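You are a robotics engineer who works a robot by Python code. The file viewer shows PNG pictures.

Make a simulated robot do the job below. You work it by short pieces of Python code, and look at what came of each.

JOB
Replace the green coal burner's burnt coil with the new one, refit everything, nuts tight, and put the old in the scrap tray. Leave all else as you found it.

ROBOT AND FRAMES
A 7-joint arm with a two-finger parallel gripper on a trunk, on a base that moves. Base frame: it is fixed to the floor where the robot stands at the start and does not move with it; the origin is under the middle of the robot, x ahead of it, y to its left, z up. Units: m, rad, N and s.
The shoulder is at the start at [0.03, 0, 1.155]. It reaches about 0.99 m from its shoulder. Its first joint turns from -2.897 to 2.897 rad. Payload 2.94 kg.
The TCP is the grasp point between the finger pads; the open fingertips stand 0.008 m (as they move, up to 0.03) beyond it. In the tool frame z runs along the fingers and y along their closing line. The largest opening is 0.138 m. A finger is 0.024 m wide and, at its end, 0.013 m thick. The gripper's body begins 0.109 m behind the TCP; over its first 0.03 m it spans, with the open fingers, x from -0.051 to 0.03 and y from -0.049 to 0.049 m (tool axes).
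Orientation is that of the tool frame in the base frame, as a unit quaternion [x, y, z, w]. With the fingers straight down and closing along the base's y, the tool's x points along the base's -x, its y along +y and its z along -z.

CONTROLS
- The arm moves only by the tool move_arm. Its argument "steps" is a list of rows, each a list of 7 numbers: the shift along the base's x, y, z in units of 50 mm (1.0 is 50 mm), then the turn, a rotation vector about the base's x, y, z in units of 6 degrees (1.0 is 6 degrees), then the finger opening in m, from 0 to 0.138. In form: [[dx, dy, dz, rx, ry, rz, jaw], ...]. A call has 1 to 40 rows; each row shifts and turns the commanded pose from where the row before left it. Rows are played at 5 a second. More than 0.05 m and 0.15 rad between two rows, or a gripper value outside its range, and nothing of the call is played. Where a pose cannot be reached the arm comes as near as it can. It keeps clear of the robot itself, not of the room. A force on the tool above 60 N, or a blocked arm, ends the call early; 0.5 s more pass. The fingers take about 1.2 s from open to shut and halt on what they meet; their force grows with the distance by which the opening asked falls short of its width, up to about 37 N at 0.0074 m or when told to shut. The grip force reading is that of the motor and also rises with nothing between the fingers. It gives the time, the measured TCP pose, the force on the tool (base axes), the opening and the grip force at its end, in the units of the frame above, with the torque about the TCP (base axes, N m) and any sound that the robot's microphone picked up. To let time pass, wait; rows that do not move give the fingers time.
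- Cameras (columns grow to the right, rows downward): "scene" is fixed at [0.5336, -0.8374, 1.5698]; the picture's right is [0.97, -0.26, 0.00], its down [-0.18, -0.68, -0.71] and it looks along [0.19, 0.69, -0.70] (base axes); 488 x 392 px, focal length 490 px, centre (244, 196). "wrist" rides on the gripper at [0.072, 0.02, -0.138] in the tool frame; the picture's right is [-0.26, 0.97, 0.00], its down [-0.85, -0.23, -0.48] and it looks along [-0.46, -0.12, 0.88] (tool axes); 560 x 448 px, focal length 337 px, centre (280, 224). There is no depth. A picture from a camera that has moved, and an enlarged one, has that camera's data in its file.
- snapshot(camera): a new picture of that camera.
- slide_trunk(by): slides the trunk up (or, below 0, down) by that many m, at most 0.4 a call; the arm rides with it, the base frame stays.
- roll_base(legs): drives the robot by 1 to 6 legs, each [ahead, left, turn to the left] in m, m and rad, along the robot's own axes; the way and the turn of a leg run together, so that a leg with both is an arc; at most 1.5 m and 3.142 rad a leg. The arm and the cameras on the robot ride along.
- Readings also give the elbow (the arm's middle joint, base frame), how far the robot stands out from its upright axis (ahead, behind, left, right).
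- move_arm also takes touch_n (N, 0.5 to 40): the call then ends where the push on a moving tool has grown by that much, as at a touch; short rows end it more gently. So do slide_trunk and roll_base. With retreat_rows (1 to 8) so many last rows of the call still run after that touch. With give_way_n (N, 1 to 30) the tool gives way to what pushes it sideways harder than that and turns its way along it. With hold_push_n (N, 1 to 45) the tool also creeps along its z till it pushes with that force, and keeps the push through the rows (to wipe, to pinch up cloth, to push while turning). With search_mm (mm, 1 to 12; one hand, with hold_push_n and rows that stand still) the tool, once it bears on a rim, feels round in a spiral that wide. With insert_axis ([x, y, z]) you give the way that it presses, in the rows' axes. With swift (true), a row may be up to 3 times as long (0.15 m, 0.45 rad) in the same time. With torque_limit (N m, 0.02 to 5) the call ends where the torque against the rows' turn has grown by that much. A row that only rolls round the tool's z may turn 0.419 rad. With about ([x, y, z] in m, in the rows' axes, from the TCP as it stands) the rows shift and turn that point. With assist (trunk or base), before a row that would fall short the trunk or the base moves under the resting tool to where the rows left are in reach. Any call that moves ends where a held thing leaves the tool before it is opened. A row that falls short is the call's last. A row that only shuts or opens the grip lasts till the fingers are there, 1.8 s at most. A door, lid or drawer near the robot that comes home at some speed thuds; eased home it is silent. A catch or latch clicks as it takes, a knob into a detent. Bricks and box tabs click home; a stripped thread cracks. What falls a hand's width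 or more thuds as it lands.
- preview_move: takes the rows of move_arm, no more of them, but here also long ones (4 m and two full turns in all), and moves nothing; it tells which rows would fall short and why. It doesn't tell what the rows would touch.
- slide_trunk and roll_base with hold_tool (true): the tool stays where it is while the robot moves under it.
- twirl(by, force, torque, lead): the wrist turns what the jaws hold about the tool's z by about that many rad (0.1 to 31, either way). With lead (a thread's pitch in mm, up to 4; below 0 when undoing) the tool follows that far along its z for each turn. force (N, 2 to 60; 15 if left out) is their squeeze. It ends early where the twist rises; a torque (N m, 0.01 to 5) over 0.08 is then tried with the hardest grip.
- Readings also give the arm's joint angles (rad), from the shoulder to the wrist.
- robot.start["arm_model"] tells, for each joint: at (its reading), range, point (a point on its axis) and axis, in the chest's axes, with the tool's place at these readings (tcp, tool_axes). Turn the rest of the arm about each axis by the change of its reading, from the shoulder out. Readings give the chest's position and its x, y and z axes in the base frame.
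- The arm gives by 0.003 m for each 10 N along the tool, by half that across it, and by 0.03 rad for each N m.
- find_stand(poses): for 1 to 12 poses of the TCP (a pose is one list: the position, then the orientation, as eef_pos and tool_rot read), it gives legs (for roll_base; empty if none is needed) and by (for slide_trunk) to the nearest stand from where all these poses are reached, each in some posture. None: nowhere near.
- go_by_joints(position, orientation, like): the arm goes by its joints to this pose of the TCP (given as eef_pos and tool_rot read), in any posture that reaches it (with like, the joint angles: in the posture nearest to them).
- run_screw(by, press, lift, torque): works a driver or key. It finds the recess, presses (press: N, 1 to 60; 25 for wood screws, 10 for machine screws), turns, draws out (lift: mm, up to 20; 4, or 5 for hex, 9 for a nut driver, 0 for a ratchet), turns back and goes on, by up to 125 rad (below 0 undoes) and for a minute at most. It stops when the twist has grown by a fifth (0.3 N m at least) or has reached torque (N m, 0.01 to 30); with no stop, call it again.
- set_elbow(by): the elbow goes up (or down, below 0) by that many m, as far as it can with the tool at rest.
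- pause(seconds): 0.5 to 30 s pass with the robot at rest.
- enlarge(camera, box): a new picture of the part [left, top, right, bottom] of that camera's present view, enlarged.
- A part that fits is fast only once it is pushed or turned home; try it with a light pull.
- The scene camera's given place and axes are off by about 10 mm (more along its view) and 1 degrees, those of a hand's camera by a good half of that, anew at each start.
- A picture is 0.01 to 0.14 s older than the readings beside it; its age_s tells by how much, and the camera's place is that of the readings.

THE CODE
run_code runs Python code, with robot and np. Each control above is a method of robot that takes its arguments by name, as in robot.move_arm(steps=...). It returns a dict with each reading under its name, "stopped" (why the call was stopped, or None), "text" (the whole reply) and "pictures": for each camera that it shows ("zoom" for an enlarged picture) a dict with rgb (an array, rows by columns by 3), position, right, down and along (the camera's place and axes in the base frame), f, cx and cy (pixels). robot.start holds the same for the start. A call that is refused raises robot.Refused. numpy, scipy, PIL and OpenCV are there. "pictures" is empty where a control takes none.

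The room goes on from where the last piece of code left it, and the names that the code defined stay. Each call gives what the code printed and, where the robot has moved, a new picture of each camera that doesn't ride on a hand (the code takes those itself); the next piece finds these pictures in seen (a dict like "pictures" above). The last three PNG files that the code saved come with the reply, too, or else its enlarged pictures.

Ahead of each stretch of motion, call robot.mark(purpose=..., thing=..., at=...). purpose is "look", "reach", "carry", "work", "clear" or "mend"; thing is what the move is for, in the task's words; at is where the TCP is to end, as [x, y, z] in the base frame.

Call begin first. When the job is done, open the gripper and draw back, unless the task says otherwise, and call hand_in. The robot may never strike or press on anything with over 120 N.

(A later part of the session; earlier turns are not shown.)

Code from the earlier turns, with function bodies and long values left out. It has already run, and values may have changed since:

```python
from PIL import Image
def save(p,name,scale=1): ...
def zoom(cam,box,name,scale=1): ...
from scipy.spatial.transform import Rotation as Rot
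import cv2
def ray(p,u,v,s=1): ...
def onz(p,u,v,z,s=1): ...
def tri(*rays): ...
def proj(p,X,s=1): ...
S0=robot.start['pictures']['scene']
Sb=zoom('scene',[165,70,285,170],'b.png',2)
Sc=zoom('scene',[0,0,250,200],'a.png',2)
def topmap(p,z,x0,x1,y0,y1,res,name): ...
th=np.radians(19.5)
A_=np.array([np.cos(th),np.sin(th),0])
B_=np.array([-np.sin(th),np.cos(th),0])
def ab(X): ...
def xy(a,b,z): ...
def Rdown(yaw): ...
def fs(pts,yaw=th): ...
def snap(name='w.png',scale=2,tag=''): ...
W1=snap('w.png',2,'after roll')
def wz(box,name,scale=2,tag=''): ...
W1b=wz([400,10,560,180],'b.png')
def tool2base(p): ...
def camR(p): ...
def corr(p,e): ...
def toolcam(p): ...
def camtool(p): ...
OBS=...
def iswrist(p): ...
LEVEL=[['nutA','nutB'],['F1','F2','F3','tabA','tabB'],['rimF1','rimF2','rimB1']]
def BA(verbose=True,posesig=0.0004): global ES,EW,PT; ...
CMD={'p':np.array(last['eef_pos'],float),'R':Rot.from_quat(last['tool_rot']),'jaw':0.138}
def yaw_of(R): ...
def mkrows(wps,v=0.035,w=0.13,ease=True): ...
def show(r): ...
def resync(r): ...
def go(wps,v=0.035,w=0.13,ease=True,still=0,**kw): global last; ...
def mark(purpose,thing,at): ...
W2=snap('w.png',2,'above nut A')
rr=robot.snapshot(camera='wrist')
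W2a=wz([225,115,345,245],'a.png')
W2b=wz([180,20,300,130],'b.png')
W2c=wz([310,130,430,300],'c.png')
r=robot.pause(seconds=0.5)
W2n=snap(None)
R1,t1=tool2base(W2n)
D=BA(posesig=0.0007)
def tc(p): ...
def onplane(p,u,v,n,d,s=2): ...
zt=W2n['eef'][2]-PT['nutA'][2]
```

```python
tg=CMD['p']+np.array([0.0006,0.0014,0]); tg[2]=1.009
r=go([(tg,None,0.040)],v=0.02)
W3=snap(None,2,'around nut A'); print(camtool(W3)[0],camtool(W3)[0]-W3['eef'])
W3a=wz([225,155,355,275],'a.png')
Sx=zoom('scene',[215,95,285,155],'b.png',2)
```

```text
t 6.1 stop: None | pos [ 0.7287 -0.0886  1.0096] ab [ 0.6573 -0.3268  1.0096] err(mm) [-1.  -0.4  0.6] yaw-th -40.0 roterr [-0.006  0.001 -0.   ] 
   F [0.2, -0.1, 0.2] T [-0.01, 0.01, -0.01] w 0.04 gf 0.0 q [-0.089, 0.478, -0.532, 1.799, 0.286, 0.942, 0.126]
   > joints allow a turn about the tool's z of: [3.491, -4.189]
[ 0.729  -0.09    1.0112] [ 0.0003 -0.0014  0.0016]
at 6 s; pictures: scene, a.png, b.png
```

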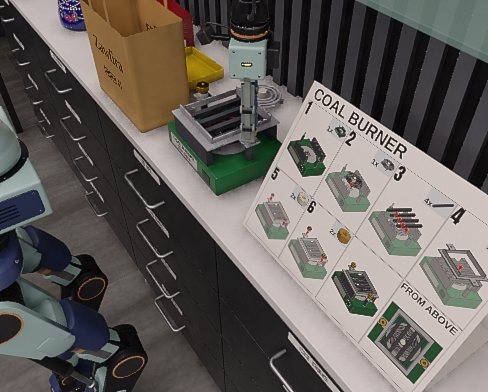

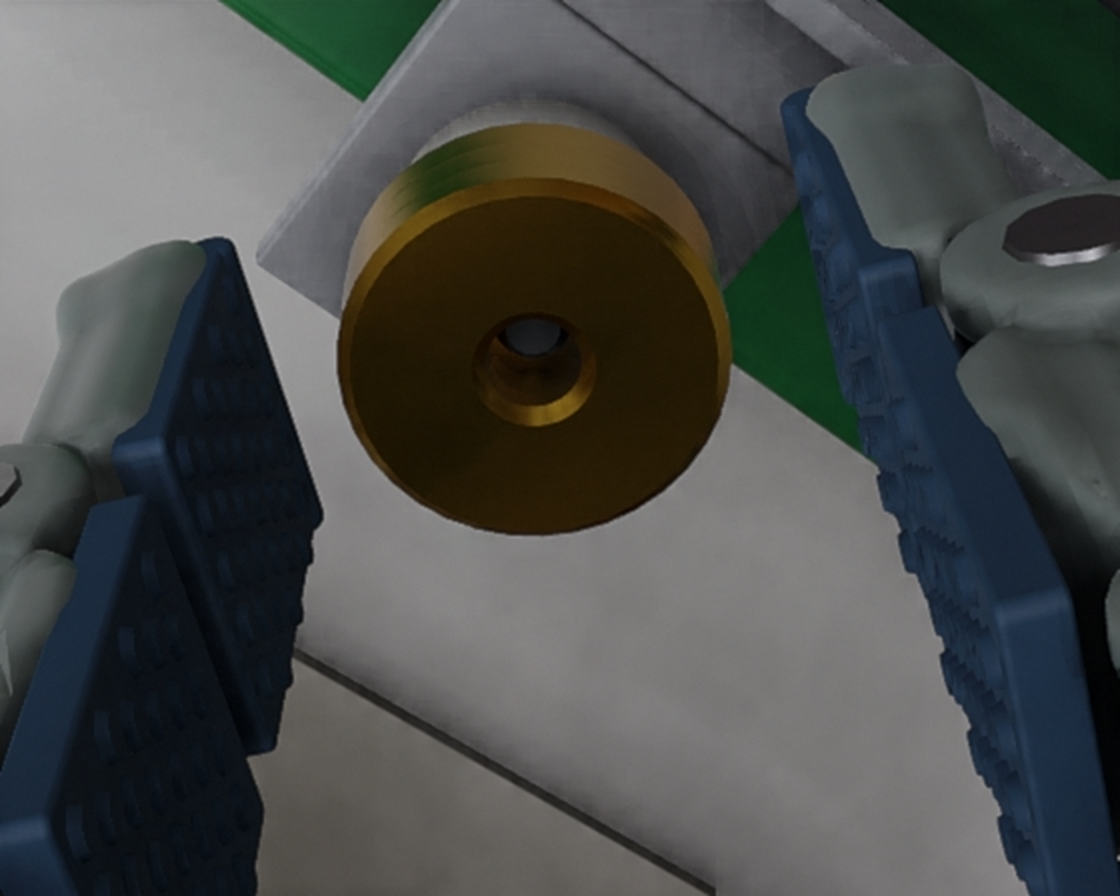

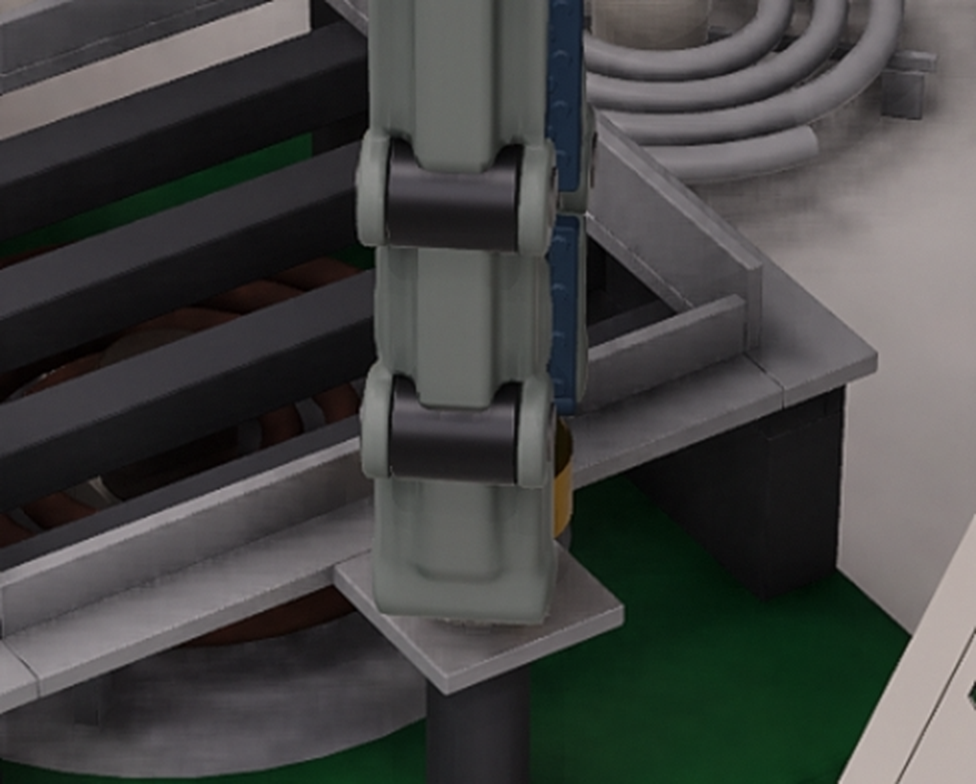

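```python
OBS['nutA'].append((W3a,535,368.5)); OBS['tabA'].append((W3a,257,262))
D=BA(posesig=0.0007); print(D)
for zt in (0.018,0.019,0.02,0.021,0.022):
    print(zt,'nut in tool',onplane(tc(W3a),535,368.5,[0,0,1],zt),'dia',np.linalg.norm(onplane(tc(W3a),337,356,[0,0,1],zt+0.001)-onplane(tc(W3a),732,356,[0,0,1],zt+0.001)))
for k,uv,x in [('L tip+',(229,235),0.012),('L tip-',(324,520),-0.012),('R tip+',(779,105),0.012)]:
    print(k,onplane(tc(W3a),*uv,[1,0,0],x), onplane(tc(W3a),*uv,[0,1,0],0.02*(1 if k[0]=='R' else -1)))
```

```text
resid tabA [-1.046   2.8974]
cost 15.090768181000183 ES [-0.005   0.0025  0.0079  0.0016 -0.0109 -0.0085] 
EW [-0.0047  0.0012 -0.0023  0.0003  0.004  -0.0073] +- [0.0006 0.0007 0.0018 0.003  0.0031 0.0012] 
finger [ 0.0122  0.0691  0.008   0.0118  0.0704 -0.0244]
nutA [ 0.7288 -0.0901  0.9906] [ 0.6569 -0.3282  0.9906] +- [0.0009 0.0006 0.002 ]
nutB [0.6713 0.0887 0.9907] [ 0.6624 -0.1405  0.9907] +- [0.001  0.0012 0.0021]
F1 [ 0.6434 -0.101   0.9623] [ 0.5727 -0.31    0.9623] +- [0.0008 0.0006 0.002 ]
F2 [ 0.8049 -0.0485  0.9624] [ 0.7426 -0.3144  0.9624] +- [0.0011 0.0007 0.0021]
F3 [0.5956 0.0475 0.9624] [ 0.5773 -0.154   0.9624] +- [0.001  0.001  0.0021]
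tabA [ 0.719  -0.1102  0.9624] [ 0.641  -0.3439  0.9624] +- [0.0009 0.0006 0.002 ]
tabB [0.6515 0.0993 0.9623] [ 0.6473 -0.1239  0.9623] +- [0.001  0.0012 0.0021]
rimF1 [ 0.6543 -0.0856  0.9792] [ 0.5882 -0.2991  0.9792] +- [0.0008 0.0005 0.002 ]
rimF2 [0.6134 0.0412 0.979 ] [ 0.592  -0.1659  0.979 ] +- [0.001  0.0009 0.002 ]
rimB1 [ 0.7867 -0.043   0.979 ] [ 0.7272 -0.3031  0.979 ] +- [0.0011 0.0007 0.002 ]
boardback [ 0.8638 -0.1497  0.8597] [ 0.7643 -0.4295  0.8597] +- [0.0018 0.0012 0.0032]
board [ 0.6825 -0.2155  0.8649] [ 0.5714 -0.4309  0.8649] +- [0.0017 0.0012 0.0031]
redbox [ 0.8982 -0.1663  0.862 ] [ 0.7911 -0.4566  0.862 ] +- [0.0021 0.0013 0.0034]
oldknob [ 0.6998 -0.0006  0.9465] [ 0.6594 -0.2341  0.9465] +- [0.0011 0.0008 0.0024]
[[-0.0001  0.0001 -0.0001  0.     -0.0001 -0.0001]
 [-0.0004  0.0001  0.0002  0.0001 -0.     -0.0001]
 [-0.0004 -0.     -0.0003 -0.0003 -0.0003  0.0002]
 [ 0.0007 -0.0003  0.0001  0.0002  0.0003  0.0001]]
0.018 nut in tool [ 0.0012 -0.0005  0.018 ] dia 0.027575029790731866
0.019 nut in tool [ 0.0008 -0.0006  0.019 ] dia 0.027747366881255585
0.02 nut in tool [ 0.0003 -0.0007  0.02  ] dia 0.027919703971779296
0.021 nut in tool [-0.0001 -0.0008  0.021 ] dia 0.028092041062303015
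0.022 nut in tool [-0.0006 -0.0009  0.022 ] dia 0.028264378152826734
L tip+ [ 0.012  -0.0205  0.0295] [ 0.0128 -0.02    0.0272]
L tip- [-0.012  -0.0204  0.0289] [-0.0111 -0.02    0.0271]
R tip+ [0.012  0.0201 0.028 ] [0.0127 0.02   0.0261]
at 6 s; pictures: none, as the robot has not moved
```

```python
tg=CMD['p']+np.array([-0.0002,-0.0005,-0.002])
r=go([(tg,None,0.034)],v=0.02)
mark('work','right nut',tg)
r=robot.twirl(by=-12.6,force=25,torque=0.8,lead=-1.0); last=r; show(r)
W4=snap(None,2,'nut A twirl1'); print(camtool(W4)[0],camtool(W4)[0]-W4['eef'])
W4a=wz([225,155,355,275],'a.png')
Sx=zoom('scene',[215,95,285,155],'b.png',2)
```

```text
t 6.8 stop: None | pos [ 0.7291 -0.0889  1.008 ] ab [ 0.6576 -0.3272  1.008 ] err(mm) [-0.4 -0.2  1. ] yaw-th -39.9 roterr [ 0.006 -0.001  0.002] 
   F [-0.8, 0.1, -0.9] T [0.04, 0.04, 0.0] w 0.0338 gf 0.1 q [-0.079, 0.482, -0.525, 1.799, 0.298, 0.937, 0.113]
   > joints allow a turn about the tool's z of: [3.491, -4.189]
t 54.0 stop: None | pos [ 0.7281 -0.0876  1.0091] ab [ 0.6571 -0.3256  1.0091] err(mm) [-1.4  1.1  2.1] yaw-th 142.7 roterr [ 0.005 -0.026 -3.095] 
   F [-0.7, -0.3, 0.2] T [0.04, -0.03, 0.01] w 0.0416 gf 0.0 q [0.887, 0.527, 0.728, 1.806, -0.436, 0.969, -2.471]
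   > mean force: [0.03, -0.1, 0.26]
   > fingers rolled: -12.601
   > strokes: 5
[ 0.7283 -0.0894  1.0086] [ 0.0002 -0.0018 -0.0005]
at 54 s; pictures: scene, a.png, b.png
```

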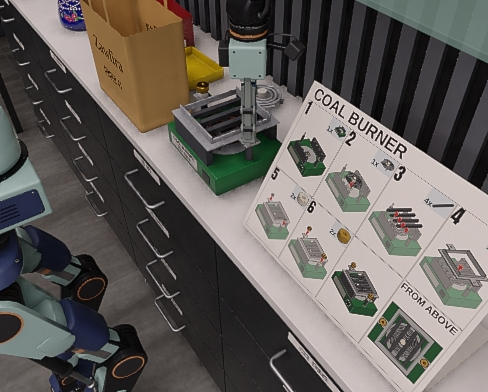

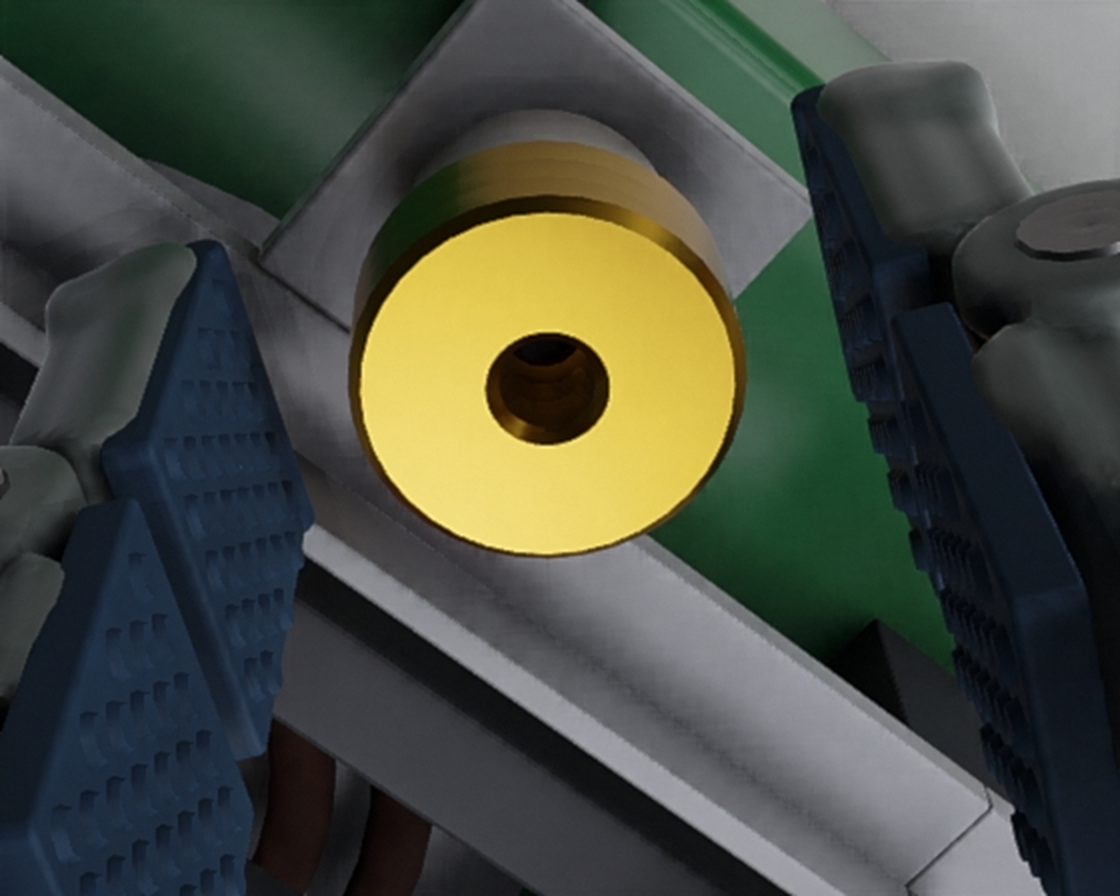

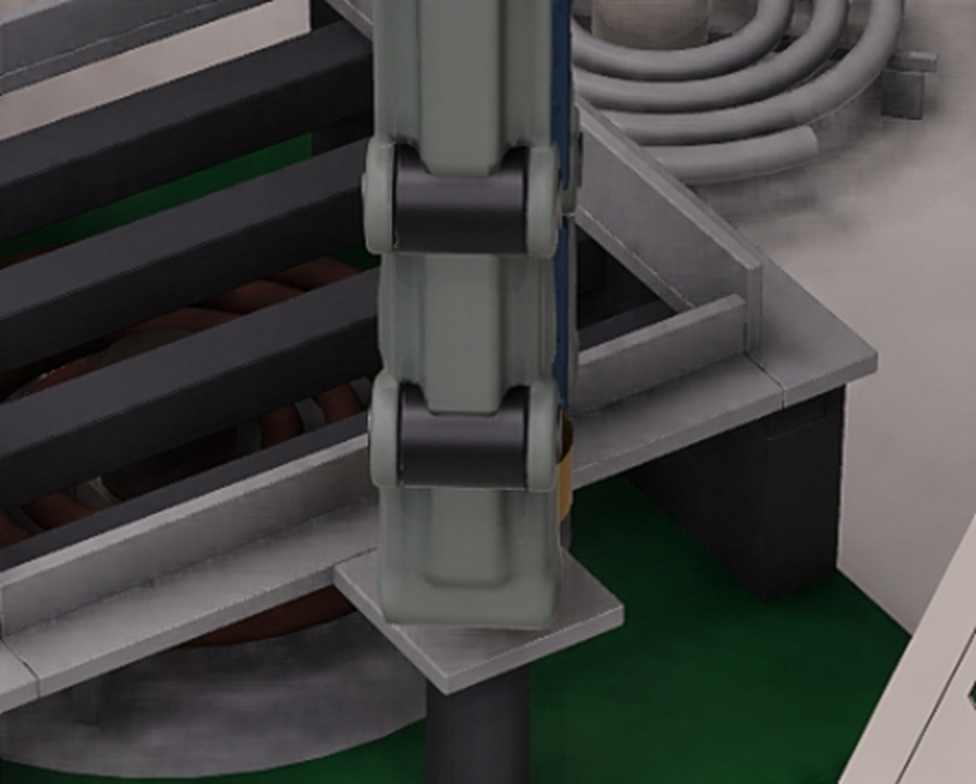

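```python
resync(last); CMD['jaw']=0.0416
OBS['tabAi_b']=[(W2a,797,289),(W4a,258,261)]
OBS['tabAo_b']=[(Sb,765,563),(W4a,541,-26)][:1]+[]
del OBS['tabAo_b']
OBS['tabA'].append((W4a,812,205))
LEVEL[1].append('tabAi_b')
D=BA(posesig=0.0007); print(D)
for zt in (0.015,0.016,0.017,0.018,0.019,0.02):
    print(zt,'nut in tool',onplane(tc(W4a),547.5,388.5,[0,0,1],zt),'dia',np.linalg.norm(onplane(tc(W4a),349,376,[0,0,1],zt+0.001)-onplane(tc(W4a),746,376,[0,0,1],zt+0.001)))
print(tri(ray(corr(W4a,EW),547.5,388.5,2),(PT['nutA'],np.array([0,0,1.]))))
save(W4,'w.png',2)
cS=lambda p: corr(p,ES)
print('bag foot',ab(onz(cS(Sc),556,518,0.86,2)))
for h in (0.23,0.24,0.25,0.26): print(h,ab(onz(cS(Sc),487,146,0.86+h,2)),ab(onz(cS(Sc),709,76,0.86+h,2)))
print('bag back foot',ab(onz(corr(W1b,EW),935,485,0.86,2)))
```

```text
resid tabA [-0.9615  3.1114]
cost 16.231360936352868 ES [-0.0048  0.0023  0.0079  0.0021 -0.0116 -0.0087] 
EW [-0.0049  0.0013 -0.003   0.0007  0.005  -0.0073] +- [0.0005 0.0007 0.0014 0.003  0.0028 0.0012] 
finger [ 0.0123  0.0694  0.0081  0.0118  0.0707 -0.0245]
nutA [ 0.7284 -0.0898  0.9913] [ 0.6566 -0.3278  0.9913] +- [0.0005 0.0004 0.0015]
nutB [0.6708 0.089  0.9914] [ 0.6621 -0.14    0.9914] +- [0.0006 0.0011 0.0015]
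F1 [ 0.643  -0.1007  0.9631] [ 0.5725 -0.3096  0.9631] +- [0.0006 0.0004 0.0014]
F2 [ 0.8045 -0.0482  0.9631] [ 0.7422 -0.3139  0.9631] +- [0.0007 0.0006 0.0015]
F3 [0.5951 0.0478 0.9631] [ 0.577  -0.1536  0.9631] +- [0.0008 0.0009 0.0015]
tabA [ 0.7187 -0.1099  0.963 ] [ 0.6408 -0.3435  0.963 ] +- [0.0005 0.0004 0.0014]
tabB [0.6511 0.0996 0.9631] [ 0.647  -0.1234  0.9631] +- [0.0007 0.0011 0.0015]
rimF1 [ 0.6539 -0.0854  0.9799] [ 0.5879 -0.2988  0.9799] +- [0.0005 0.0004 0.0014]
rimF2 [0.6129 0.0415 0.9797] [ 0.5916 -0.1655  0.9797] +- [0.0007 0.0009 0.0015]
rimB1 [ 0.7862 -0.0427  0.9797] [ 0.7269 -0.3027  0.9797] +- [0.0007 0.0005 0.0015]
boardback [ 0.8633 -0.1492  0.8603] [ 0.764  -0.4288  0.8603] +- [0.0015 0.0009 0.0028]
board [ 0.6821 -0.215   0.8655] [ 0.5712 -0.4304  0.8655] +- [0.0016 0.0011 0.0028]
redbox [ 0.8977 -0.1658  0.8627] [ 0.7909 -0.456   0.8627] +- [0.0019 0.0011 0.003 ]
oldknob [ 0.6993 -0.0003  0.9473] [ 0.6591 -0.2337  0.9473] +- [0.0007 0.0007 0.0019]
tabAi_b [ 0.7388 -0.0702  0.9633] [ 0.673  -0.3128  0.9633] +- [0.0005 0.0005 0.0014]
[[-0.0001  0.0001 -0.      0.     -0.0001 -0.0001]
 [-0.0002  0.0001  0.0002  0.0001  0.0001 -0.0001]
 [-0.0004 -0.0001 -0.0003 -0.0003 -0.0004  0.0002]
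 [ 0.0007 -0.0004  0.0001  0.0002  0.0004  0.0001]
 [ 0.0002 -0.0001 -0.0002  0.      0.0001  0.0001]]
0.015 nut in tool [0.0009 0.0002 0.015 ] dia 0.027420294662658887
0.016 nut in tool [0.0005 0.0001 0.016 ] dia 0.02759419844737305
0.017 nut in tool [0.     0.0001 0.017 ] dia 0.0277681022320872
0.018 nut in tool [-0.0005 -0.      0.018 ] dia 0.02794200601680135
0.019 nut in tool [-0.0009 -0.0001  0.019 ] dia 0.0281159098015155
0.02 nut in tool [-0.0014 -0.0002  0.02  ] dia 0.028289813586229656
(array([ 0.7284, -0.0898,  0.9918]), [0.0, 0.0])
bag foot [ 0.5381 -0.0549  0.86  ]
0.23 [ 0.544  -0.0368  1.09  ] [ 0.6811 -0.0289  1.09  ]
0.24 [ 0.5372 -0.0563  1.1   ] [ 0.6713 -0.0486  1.1   ]
0.25 [ 0.5304 -0.0759  1.11  ] [ 0.6616 -0.0684  1.11  ]
0.26 [ 0.5236 -0.0955  1.12  ] [ 0.6519 -0.0881  1.12  ]
bag back foot [ 0.67   -0.0533  0.86  ]
at 54 s; pictures: w.png
```

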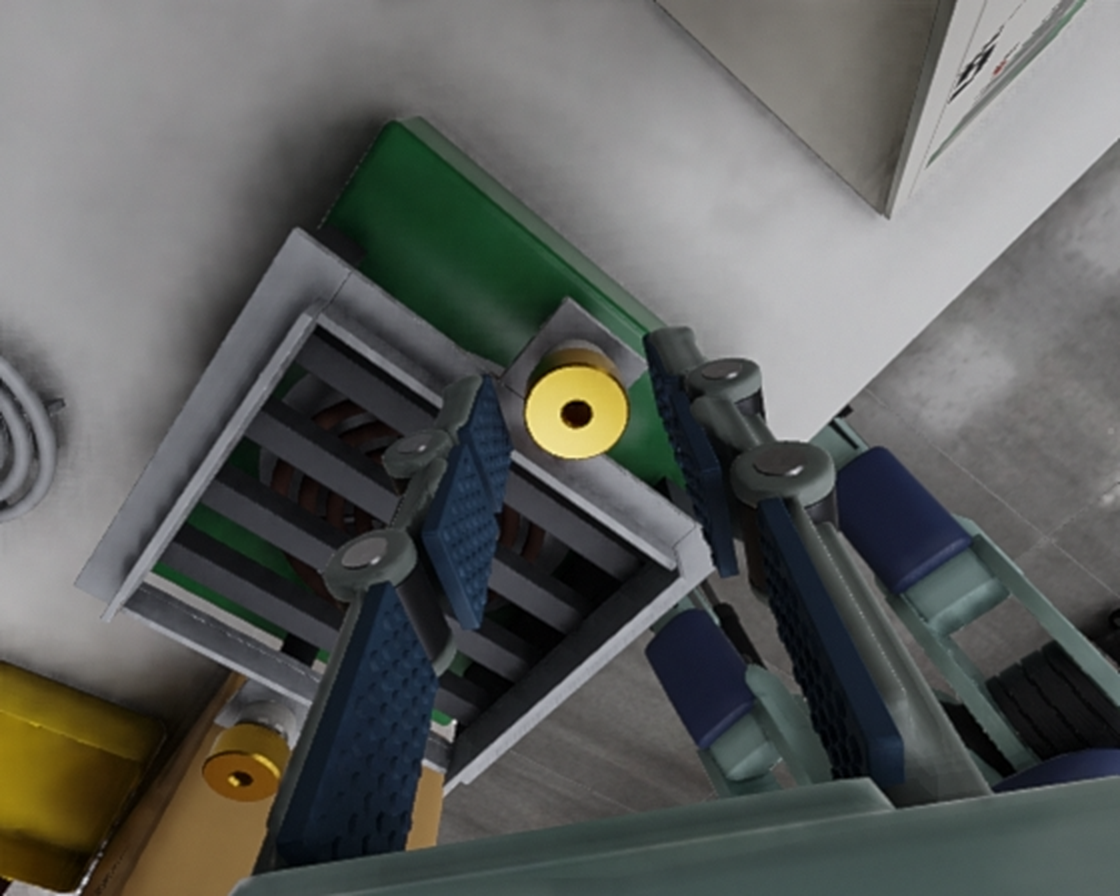

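```python
r=robot.twirl(by=-31,force=20,lead=-1.0); last=r; show(r)
W5=snap(None,2,'nut A twirl2'); print(camtool(W5)[0],camtool(W5)[0]-W5['eef'])
W5a=wz([225,155,355,275],'a.png')
Sx=zoom('scene',[215,95,285,155],'b.png',2)
```

```text
t 127.0 stop: None | pos [ 0.7279 -0.0896  1.0121] ab [ 0.6562 -0.3274  1.0121] err(mm) [-0.2 -2.   3. ] yaw-th 42.5 roterr [ 0.015 -0.026 -1.748] 
   F [0.0, -0.4, 0.3] T [-0.04, -0.01, 0.01] w 0.0419 gf 0.1 q [0.693, 0.457, 0.463, 1.812, -0.265, 0.925, -0.859]
   > mean force: [-0.29, -0.17, 0.35]
   > fingers rolled: -15.01
   > strokes: 7
[ 0.7291 -0.0878  1.0115] [ 0.0012  0.0018 -0.0006]
at 127 s; pictures: scene, a.png, b.png
```

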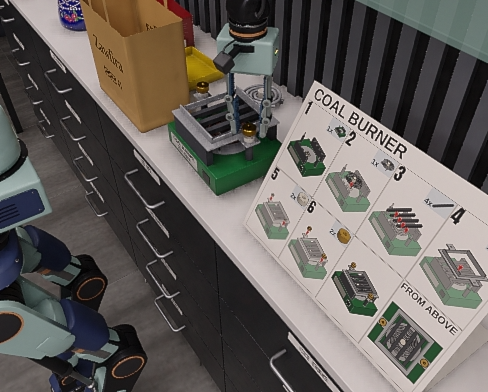

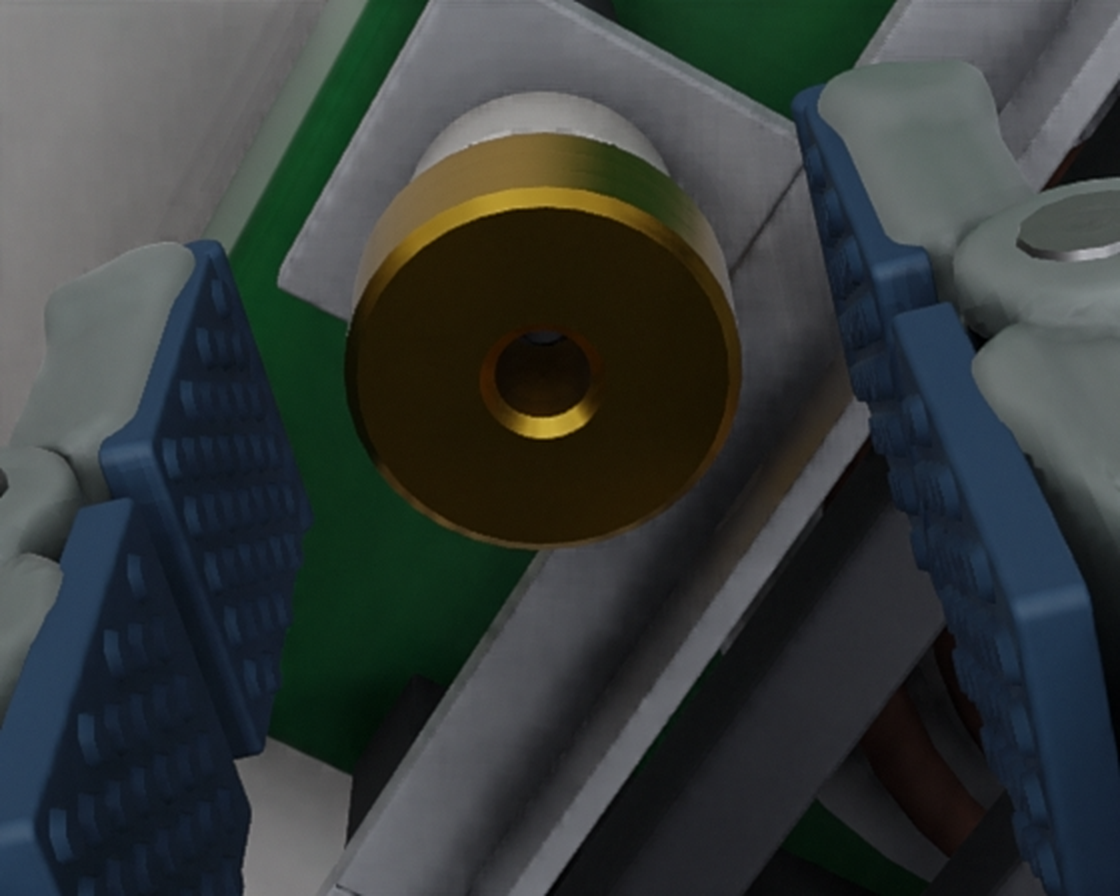

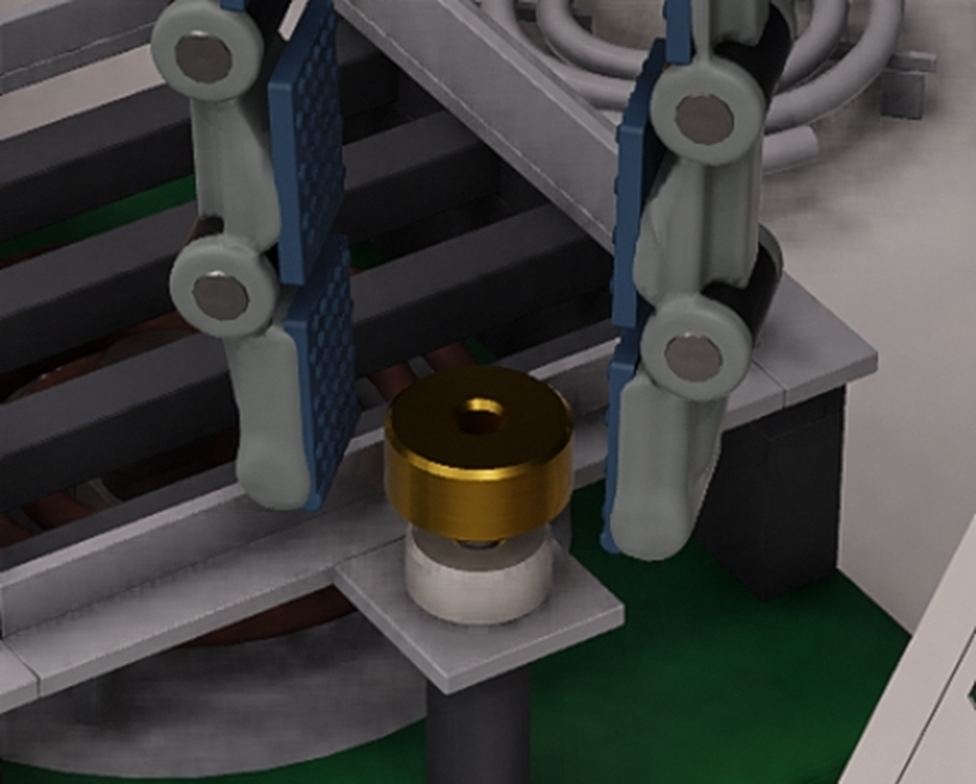

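```python
print(last['text'])
print('nut top',tri(ray(cS(Sx),480,413,2),(PT['nutA'],np.array([0,0,1.]))))
r=robot.twirl(by=-31,force=20,lead=-1.0); last=r; show(r)
W6=snap(None,2,'nut A twirl3'); print(camtool(W6)[0],camtool(W6)[0]-W6['eef'])
W6a=wz([225,155,355,275],'a.png')
Sx=zoom('scene',[215,95,285,155],'b.png',2)
```

```text
time_s: 127.0
eef_pos: [0.7279, -0.0896, 1.0121]
tool_rot: [-0.515, 0.857, -0.006, 0.001]
wrist_force: [0.0, -0.4, 0.3]
mean force: [-0.29, -0.17, 0.35]
wrist_torque: [-0.04, -0.01, 0.01]
width: 0.0419
gripper_force: 0.1
joint angles: [0.693, 0.457, 0.463, 1.812, -0.265, 0.925, -0.859]
elbow: [0.4287, -0.1389, 1.4663]
trunk travel left (down, up): [-0.377, 0.076]
robot x, y, heading: [0.2215, -0.0981, 0.333]
stands out: [0.535, 0.283, 0.283, 0.283]
chest position: [0.222, -0.0977, 1.1571]
chest axes: [[0.9454, 0.326, 0.0], [-0.326, 0.9454, 0.0], [0.0, 0.0, 1.0]]
fingers rolled: -15.01
strokes: 7
nut top (array([ 0.7286, -0.0898,  0.9956]), [0.0002, 0.0002])
t 179.8 stop: it has come off its thread and is still held | pos [ 0.7295 -0.0876  1.0172] ab [ 0.6584 -0.3261  1.0172] err(mm) [1.4 0.  8.1] yaw-th 23.1 roterr [ 0.027 -0.027 -2.087] 
   F [0.0, -0.3, -0.4] T [0.02, 0.02, 0.01] w 0.0282 gf 36.9 q [0.518, 0.419, 0.234, 1.812, -0.122, 0.911, -0.637]
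   > fingers rolled: -5.952
   > strokes: 8
   > stopped: it has come off its thread and is still held
[ 0.7284 -0.0904  1.0161] [-0.0011 -0.0028 -0.0011]
at 180 s; pictures: scene, a.png, b.png
```

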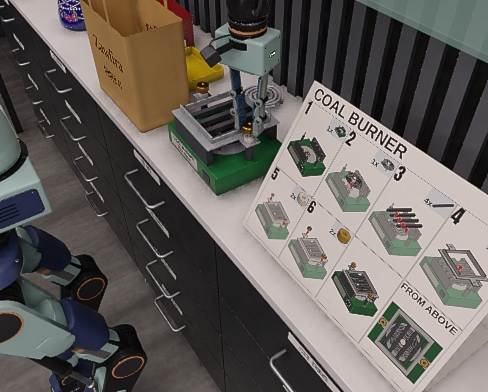

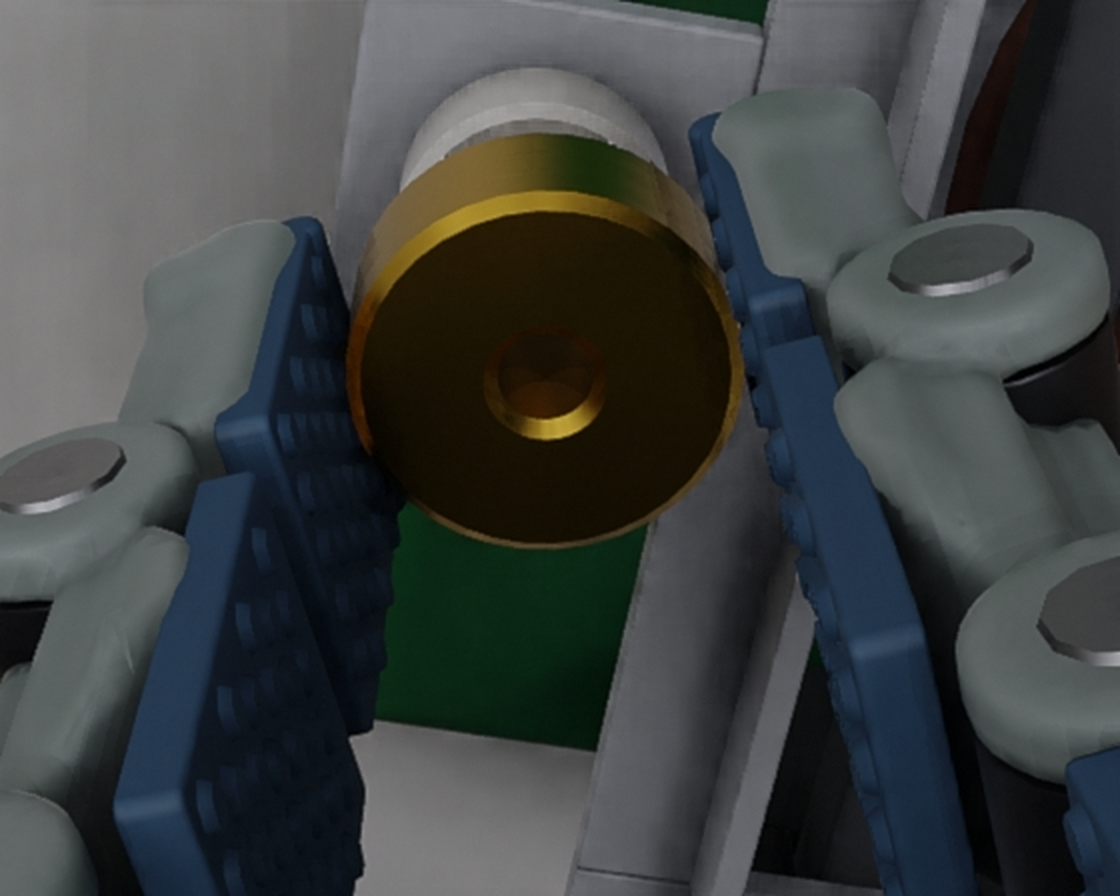

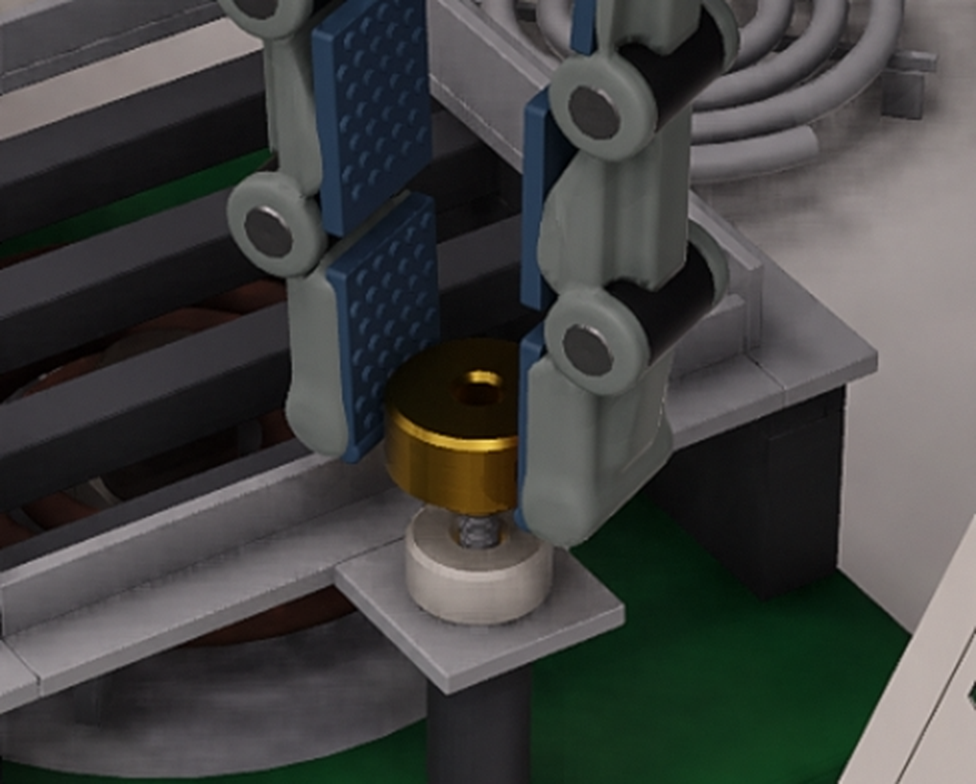

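```python
resync(last); CMD['jaw']=0.0
cW=lambda p: corr(p,EW)
def abmap(p,z,a0,a1,b0,b1,res,name,step=0.05,extra=None):
    As=np.arange(a1,a0,-res); Bs=np.arange(b1,b0,-res)
    AA,BB=np.meshgrid(As,Bs,indexing='ij')
    X=AA[...,None]*A_+BB[...,None]*B_+np.array([0,0,z])
    D=X-p['position']
    zz=D@p['along']; u=p['cx']+p['f']*(D@p['right'])/zz; v=p['cy']+p['f']*(D@p['down'])/zz
    u[zz<0]=-10
    im=np.ascontiguousarray(cv2.remap(p['rgb'],u.astype(np.float32),v.astype(np.float32),cv2.INTER_CUBIC))
    for a in np.arange(np.ceil(a0/step)*step,a1,step):
        r=int(round((a1-a)/res)); cv2.putText(im,'%.2f'%a,(2,r+4),0,0.4,(0,255,255),1)
        for b in np.arange(np.ceil(b0/step)*step,b1,step):
            c=int(round((b1-b)/res)); cv2.circle(im,(c,r),1,(0,255,255),-1)
    for b in np.arange(np.ceil(b0/step)*step,b1,step):
        c=int(round((b1-b)/res)); cv2.putText(im,'%.2f'%b,(c-18,12),0,0.4,(0,255,255),1)
    if name: Image.fromarray(im).save(name)
    return im
_=abmap(cW(W1),0.86,0.45,1.0,-0.55,0.05,0.0006,'a.png')
_=abmap(cW(W4),0.86,0.45,1.0,-0.55,0.25,0.0008,'b.png')
_=abmap(cS(S0),0.86,0.45,1.0,-0.55,0.25,0.0008,'c.png')
```

```text
at 180 s; pictures: a.png, b.png, c.png
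```

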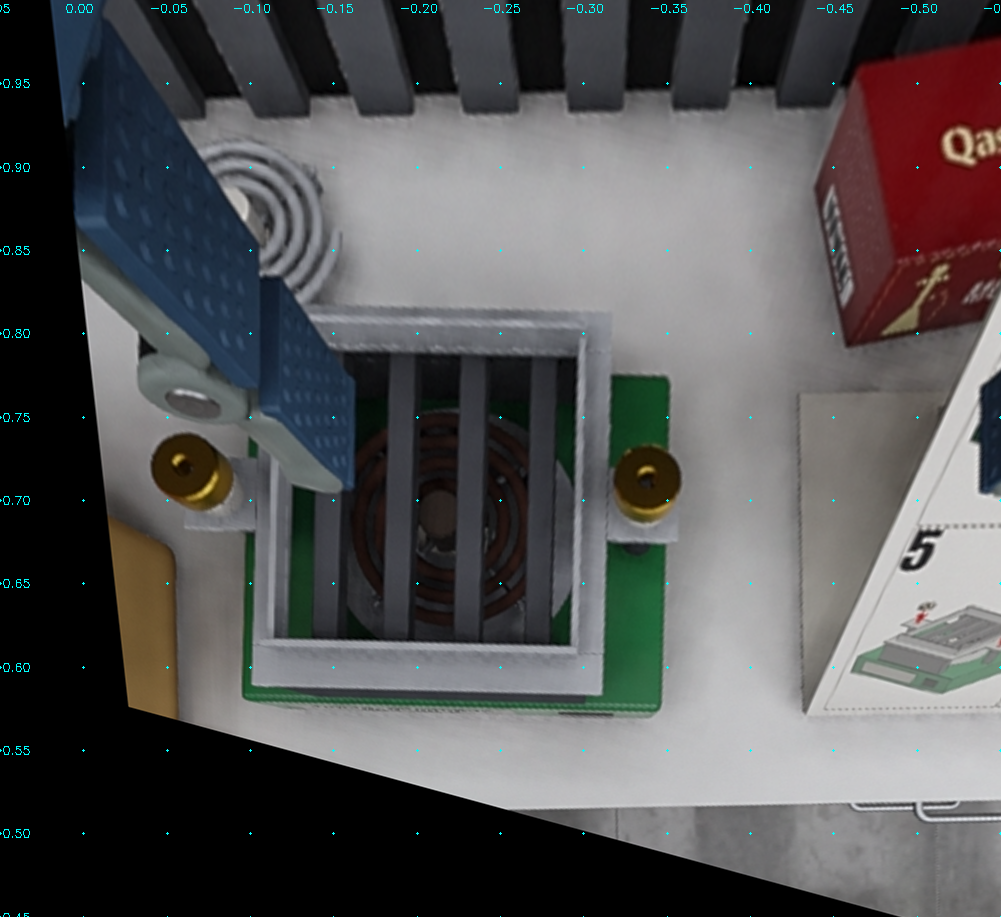

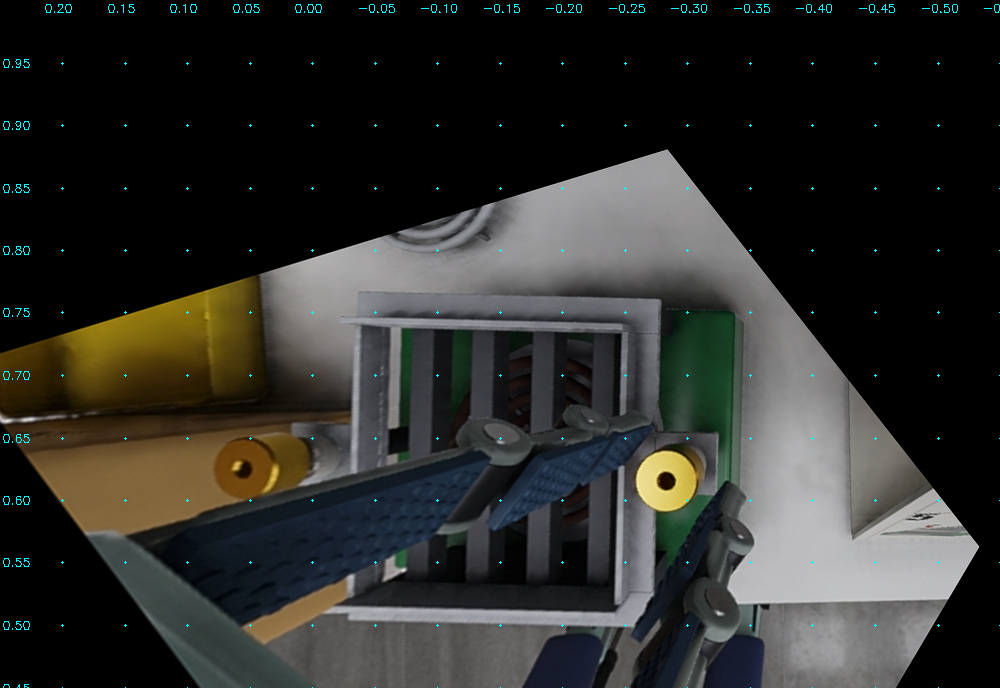

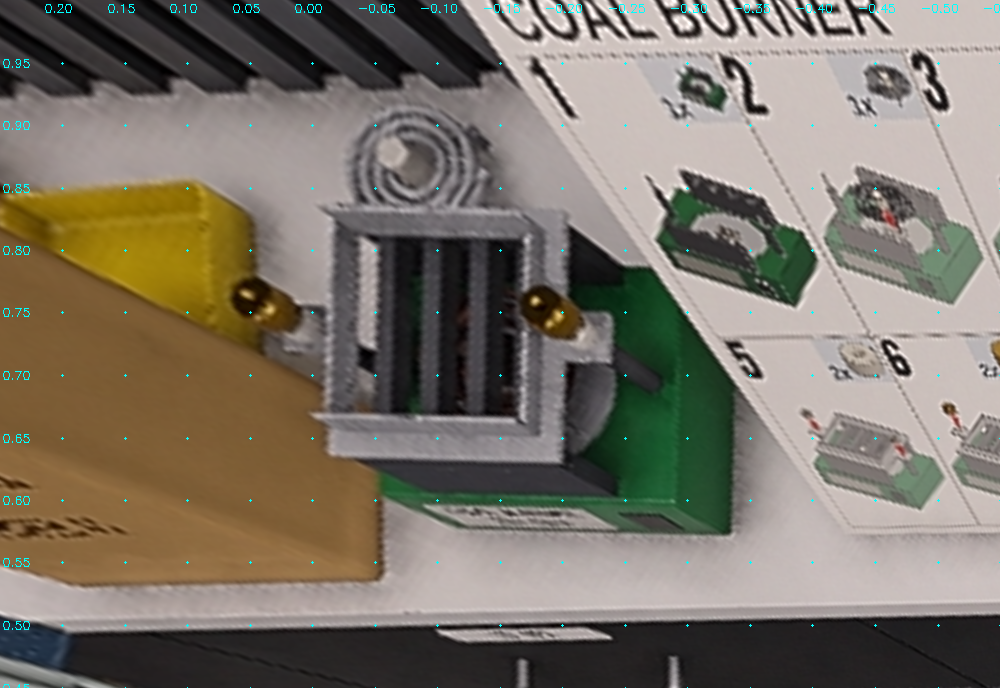

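```python
from scipy.spatial.transform import Slerp
def mkrows(wps,v=0.04,w=0.13,ease=True,rad=0.025,acc=0.014):
    P=[CMD['p'].copy()];Rs=[CMD['R']];J=[CMD['jaw']];V=[]
    for wp in wps:
        P.append(np.array(wp[0],float) if wp[0] is not None else P[-1].copy())
        R2=wp[1] if len(wp)>1 else None
        Rs.append(Rs[-1] if R2 is None else (R2 if isinstance(R2,Rot) else Rdown(R2)))
        J.append(J[-1] if len(wp)<3 or wp[2] is None else wp[2])
        V.append(wp[3] if len(wp)>3 else v)
    n=len(wps); K=200
    u=np.linspace(0,n,n*K+1); idx=np.minimum(u.astype(int),n-1); fr=u-idx
    P=np.array(P); X=P[idx]+(P[idx+1]-P[idx])*fr[:,None]
    L=np.linalg.norm(np.diff(P,axis=0),axis=1)
    for i in range(1,n):
        r_=min(rad,0.45*L[i-1],0.45*L[i])
        if r_<1e-4: continue
        u0=i-r_/L[i-1];u1=i+r_/L[i]
        p0=P[i]+(P[i-1]-P[i])*r_/L[i-1];p1=P[i]+(P[i+1]-P[i])*r_/L[i]
        m=(u>u0)&(u<u1); t=np.where(u[m]<i,0.5*(u[m]-u0)/(i-u0),0.5+0.5*(u[m]-i)/(u1-i))[:,None]
        X[m]=(1-t)**2*p0+2*t*(1-t)*P[i]+t**2*p1
    RV=np.array([(Rs[i+1]*Rs[i].inv()).as_rotvec() for i in range(n)])
    ds=np.linalg.norm(np.diff(X,axis=0),axis=1); dth=np.linalg.norm(RV,axis=1)[idx[:-1]]/K
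    ds=np.maximum(ds,1e-9)
    vl=np.minimum(np.array(V)[idx[:-1]],w*ds/np.maximum(dth,1e-12))
    if ease:
        vl[0]=min(vl[0],0.006);vl[-1]=min(vl[-1],0.004)
        for i in range(1,len(vl)): vl[i]=min(vl[i],np.sqrt(vl[i-1]**2+2*acc*ds[i]))
        for i in range(len(vl)-2,-1,-1): vl[i]=min(vl[i],np.sqrt(vl[i+1]**2+2*acc*ds[i]))
    T=np.concatenate([[0],np.cumsum(ds/vl)]); N=max(1,int(np.ceil(T[-1]-1e-6)))
    us=np.interp(np.linspace(0,T[-1],N+1),T,u)
    def at(uu):
        i=min(int(uu),n-1);f=uu-i
        return np.array([np.interp(uu,u,X[:,k]) for k in range(3)]),Rot.from_rotvec(RV[i]*f)*Rs[i],J[i]+(J[i+1]-J[i])*f
    rows=[];p,R,_=at(0)
    for uu in us[1:]:
        p2,R2,j=at(uu)
        rows.append([float(x) for x in list((p2-p)/0.05)+list(np.degrees((R2*R.inv()).as_rotvec())/6)+[min(max(j,0),0.138)]]); p,R=p2,R2
    return rows,P[-1],Rs[-1],J[-1]
def grip(jaw,n=1,**kw):
    global last
    r=robot.move_arm(steps=[[0,0,0,0,0,0,float(jaw)]]*n,**kw); last=r; CMD['jaw']=jaw; show(r); return r
def down(dist,step=0.001,touch=3,**kw):
    global last
    n=int(round(dist/step)); 
    r=robot.move_arm(steps=[[0,0,-step/0.05,0,0,0,float(CMD['jaw'])]]*n,touch_n=touch,**kw); last=r
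    CMD['p']=CMD['p']-np.array([0,0,n*step]); show(r)
    if r['stopped']: CMD['p'][2]=r['eef_pos'][2]
    return r
def up(p,z): q=np.array(p,float).copy(); q[2]=z; return q
print('nut in tool',onplane(tc(W6a),546,383,[0,0,1],0.018))
NUTA_OFF=(np.array(last['eef_pos']),np.array(last['tool_rot']))
restNA=xy(0.546,-0.45,0.899)
wps=[(up(CMD['p'],1.045),None,None,0.015),(xy(0.57,-0.42,1.04),th),(up(restNA,0.96),None),(restNA,None)]
rows=mkrows(wps)[0]; print(len(rows)); print(robot.preview_move(steps=rows)['text'])
mark('carry','right nut',up(restNA,0.892))
r=go(wps)
W7=snap('w.png',2,'nutA over rest')
Sx=zoom('scene',[205,180,305,260],'b.png',2)
```

```text
nut in tool [-0.    -0.     0.018]
11
every row is in reach
t 182.5 stop: None | pos [ 0.6655 -0.2448  0.8975] ab [ 0.5456 -0.4529  0.8975] err(mm) [ 0.6 -2.9 -1.5] yaw-th -0.0 roterr [-0.005  0.003 -0.001] 
   F [-0.8, -1.3, -0.2] T [0.0, -0.01, 0.0] w 0.0282 gf 36.9 q [0.735, 0.564, 0.056, 1.997, -0.063, 0.585, -0.644]
   > joints allow a turn about the tool's z of: [4.538, -3.142]
at 183 s; pictures: scene, w.png, b.png
```

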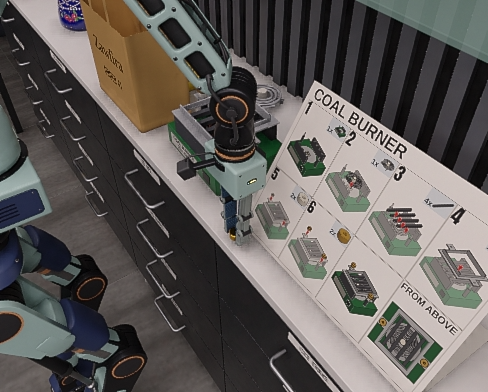

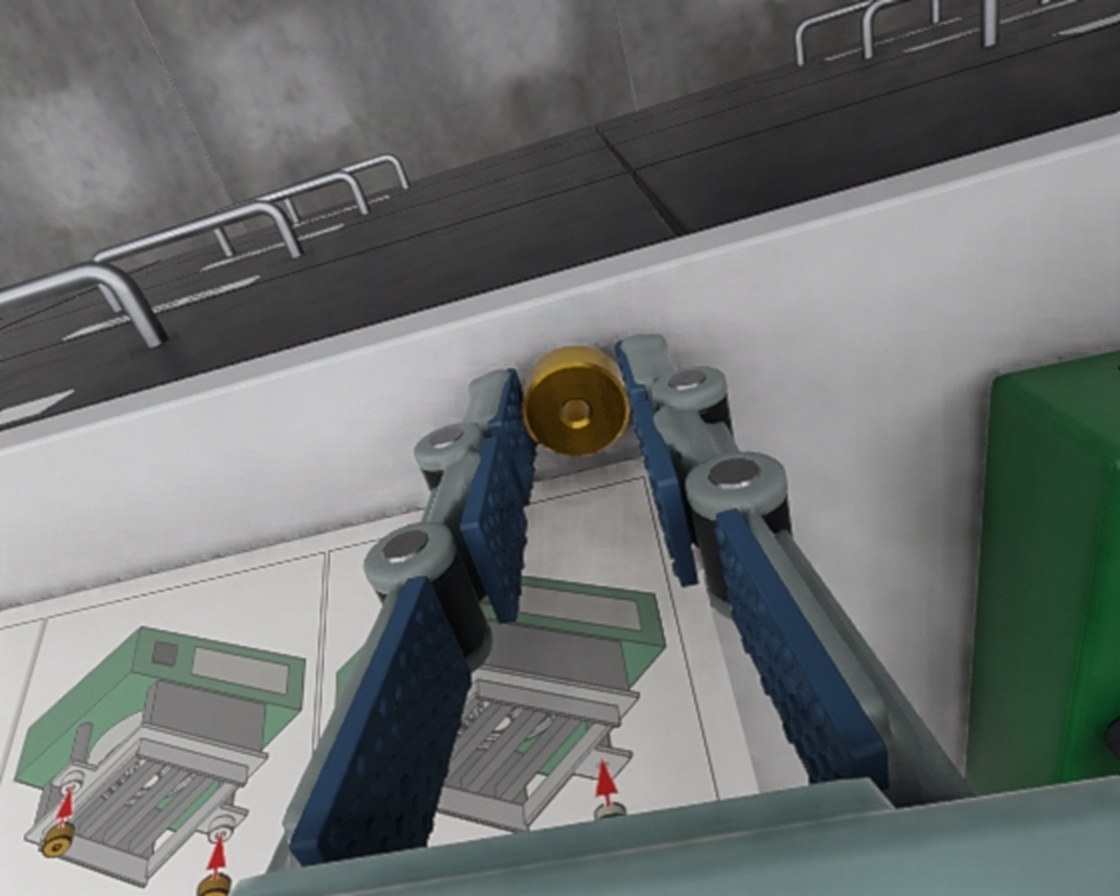

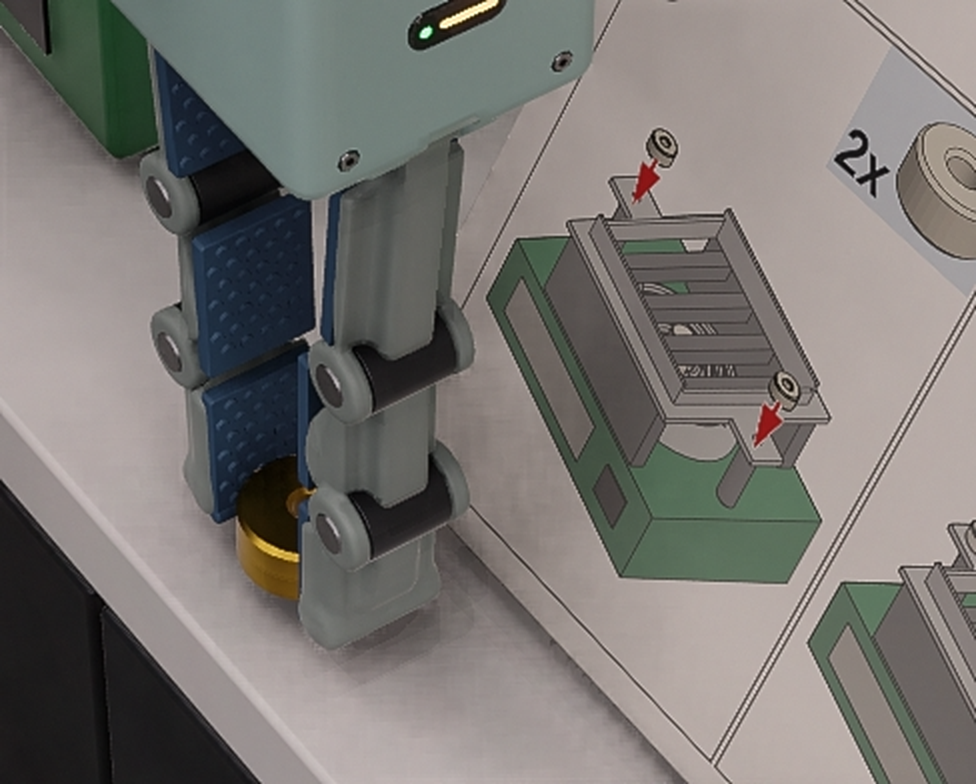

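```python
print(camtool(W7)[0]-CMD['p'])
def est():
    p=snap(None); t,R=camtool(p); return 0.6*t+0.4*np.array(last['eef_pos']),R
CMD['p']=est()[0]
r=down(0.012,0.001,3)
print(est()[0])
Sx=zoom('scene',[215,215,265,255],'b.png',2)
```

```text
[-0.0004 -0.0023 -0.001 ]
t 184.4 stop: stopped in row 7: the force on the tool changed by as much as was asked; the commanded pose now lies on the row's line, as far along as the tool got | pos [ 0.6641 -0.2435  0.895 ] ab [ 0.5447 -0.4512  0.895 ] err(mm) [-0.8  1.   9.2] yaw-th -0.0 roterr [ 0.004  0.001 -0.001] 
   F [0.7, 0.1, 0.0] T [-0.01, -0.04, -0.03] w 0.0282 gf 36.6 q [0.745, 0.571, 0.063, 1.998, -0.054, 0.574, -0.653]
   > joints allow a turn about the tool's z of: [4.538, -3.142]
   > stopped in row 7: the force on the tool changed by as much as was asked; the commanded pose now lies on the row's line, as far along as the tool got
[ 0.6642 -0.2433  0.8944]
at 184 s; pictures: scene, b.png
```

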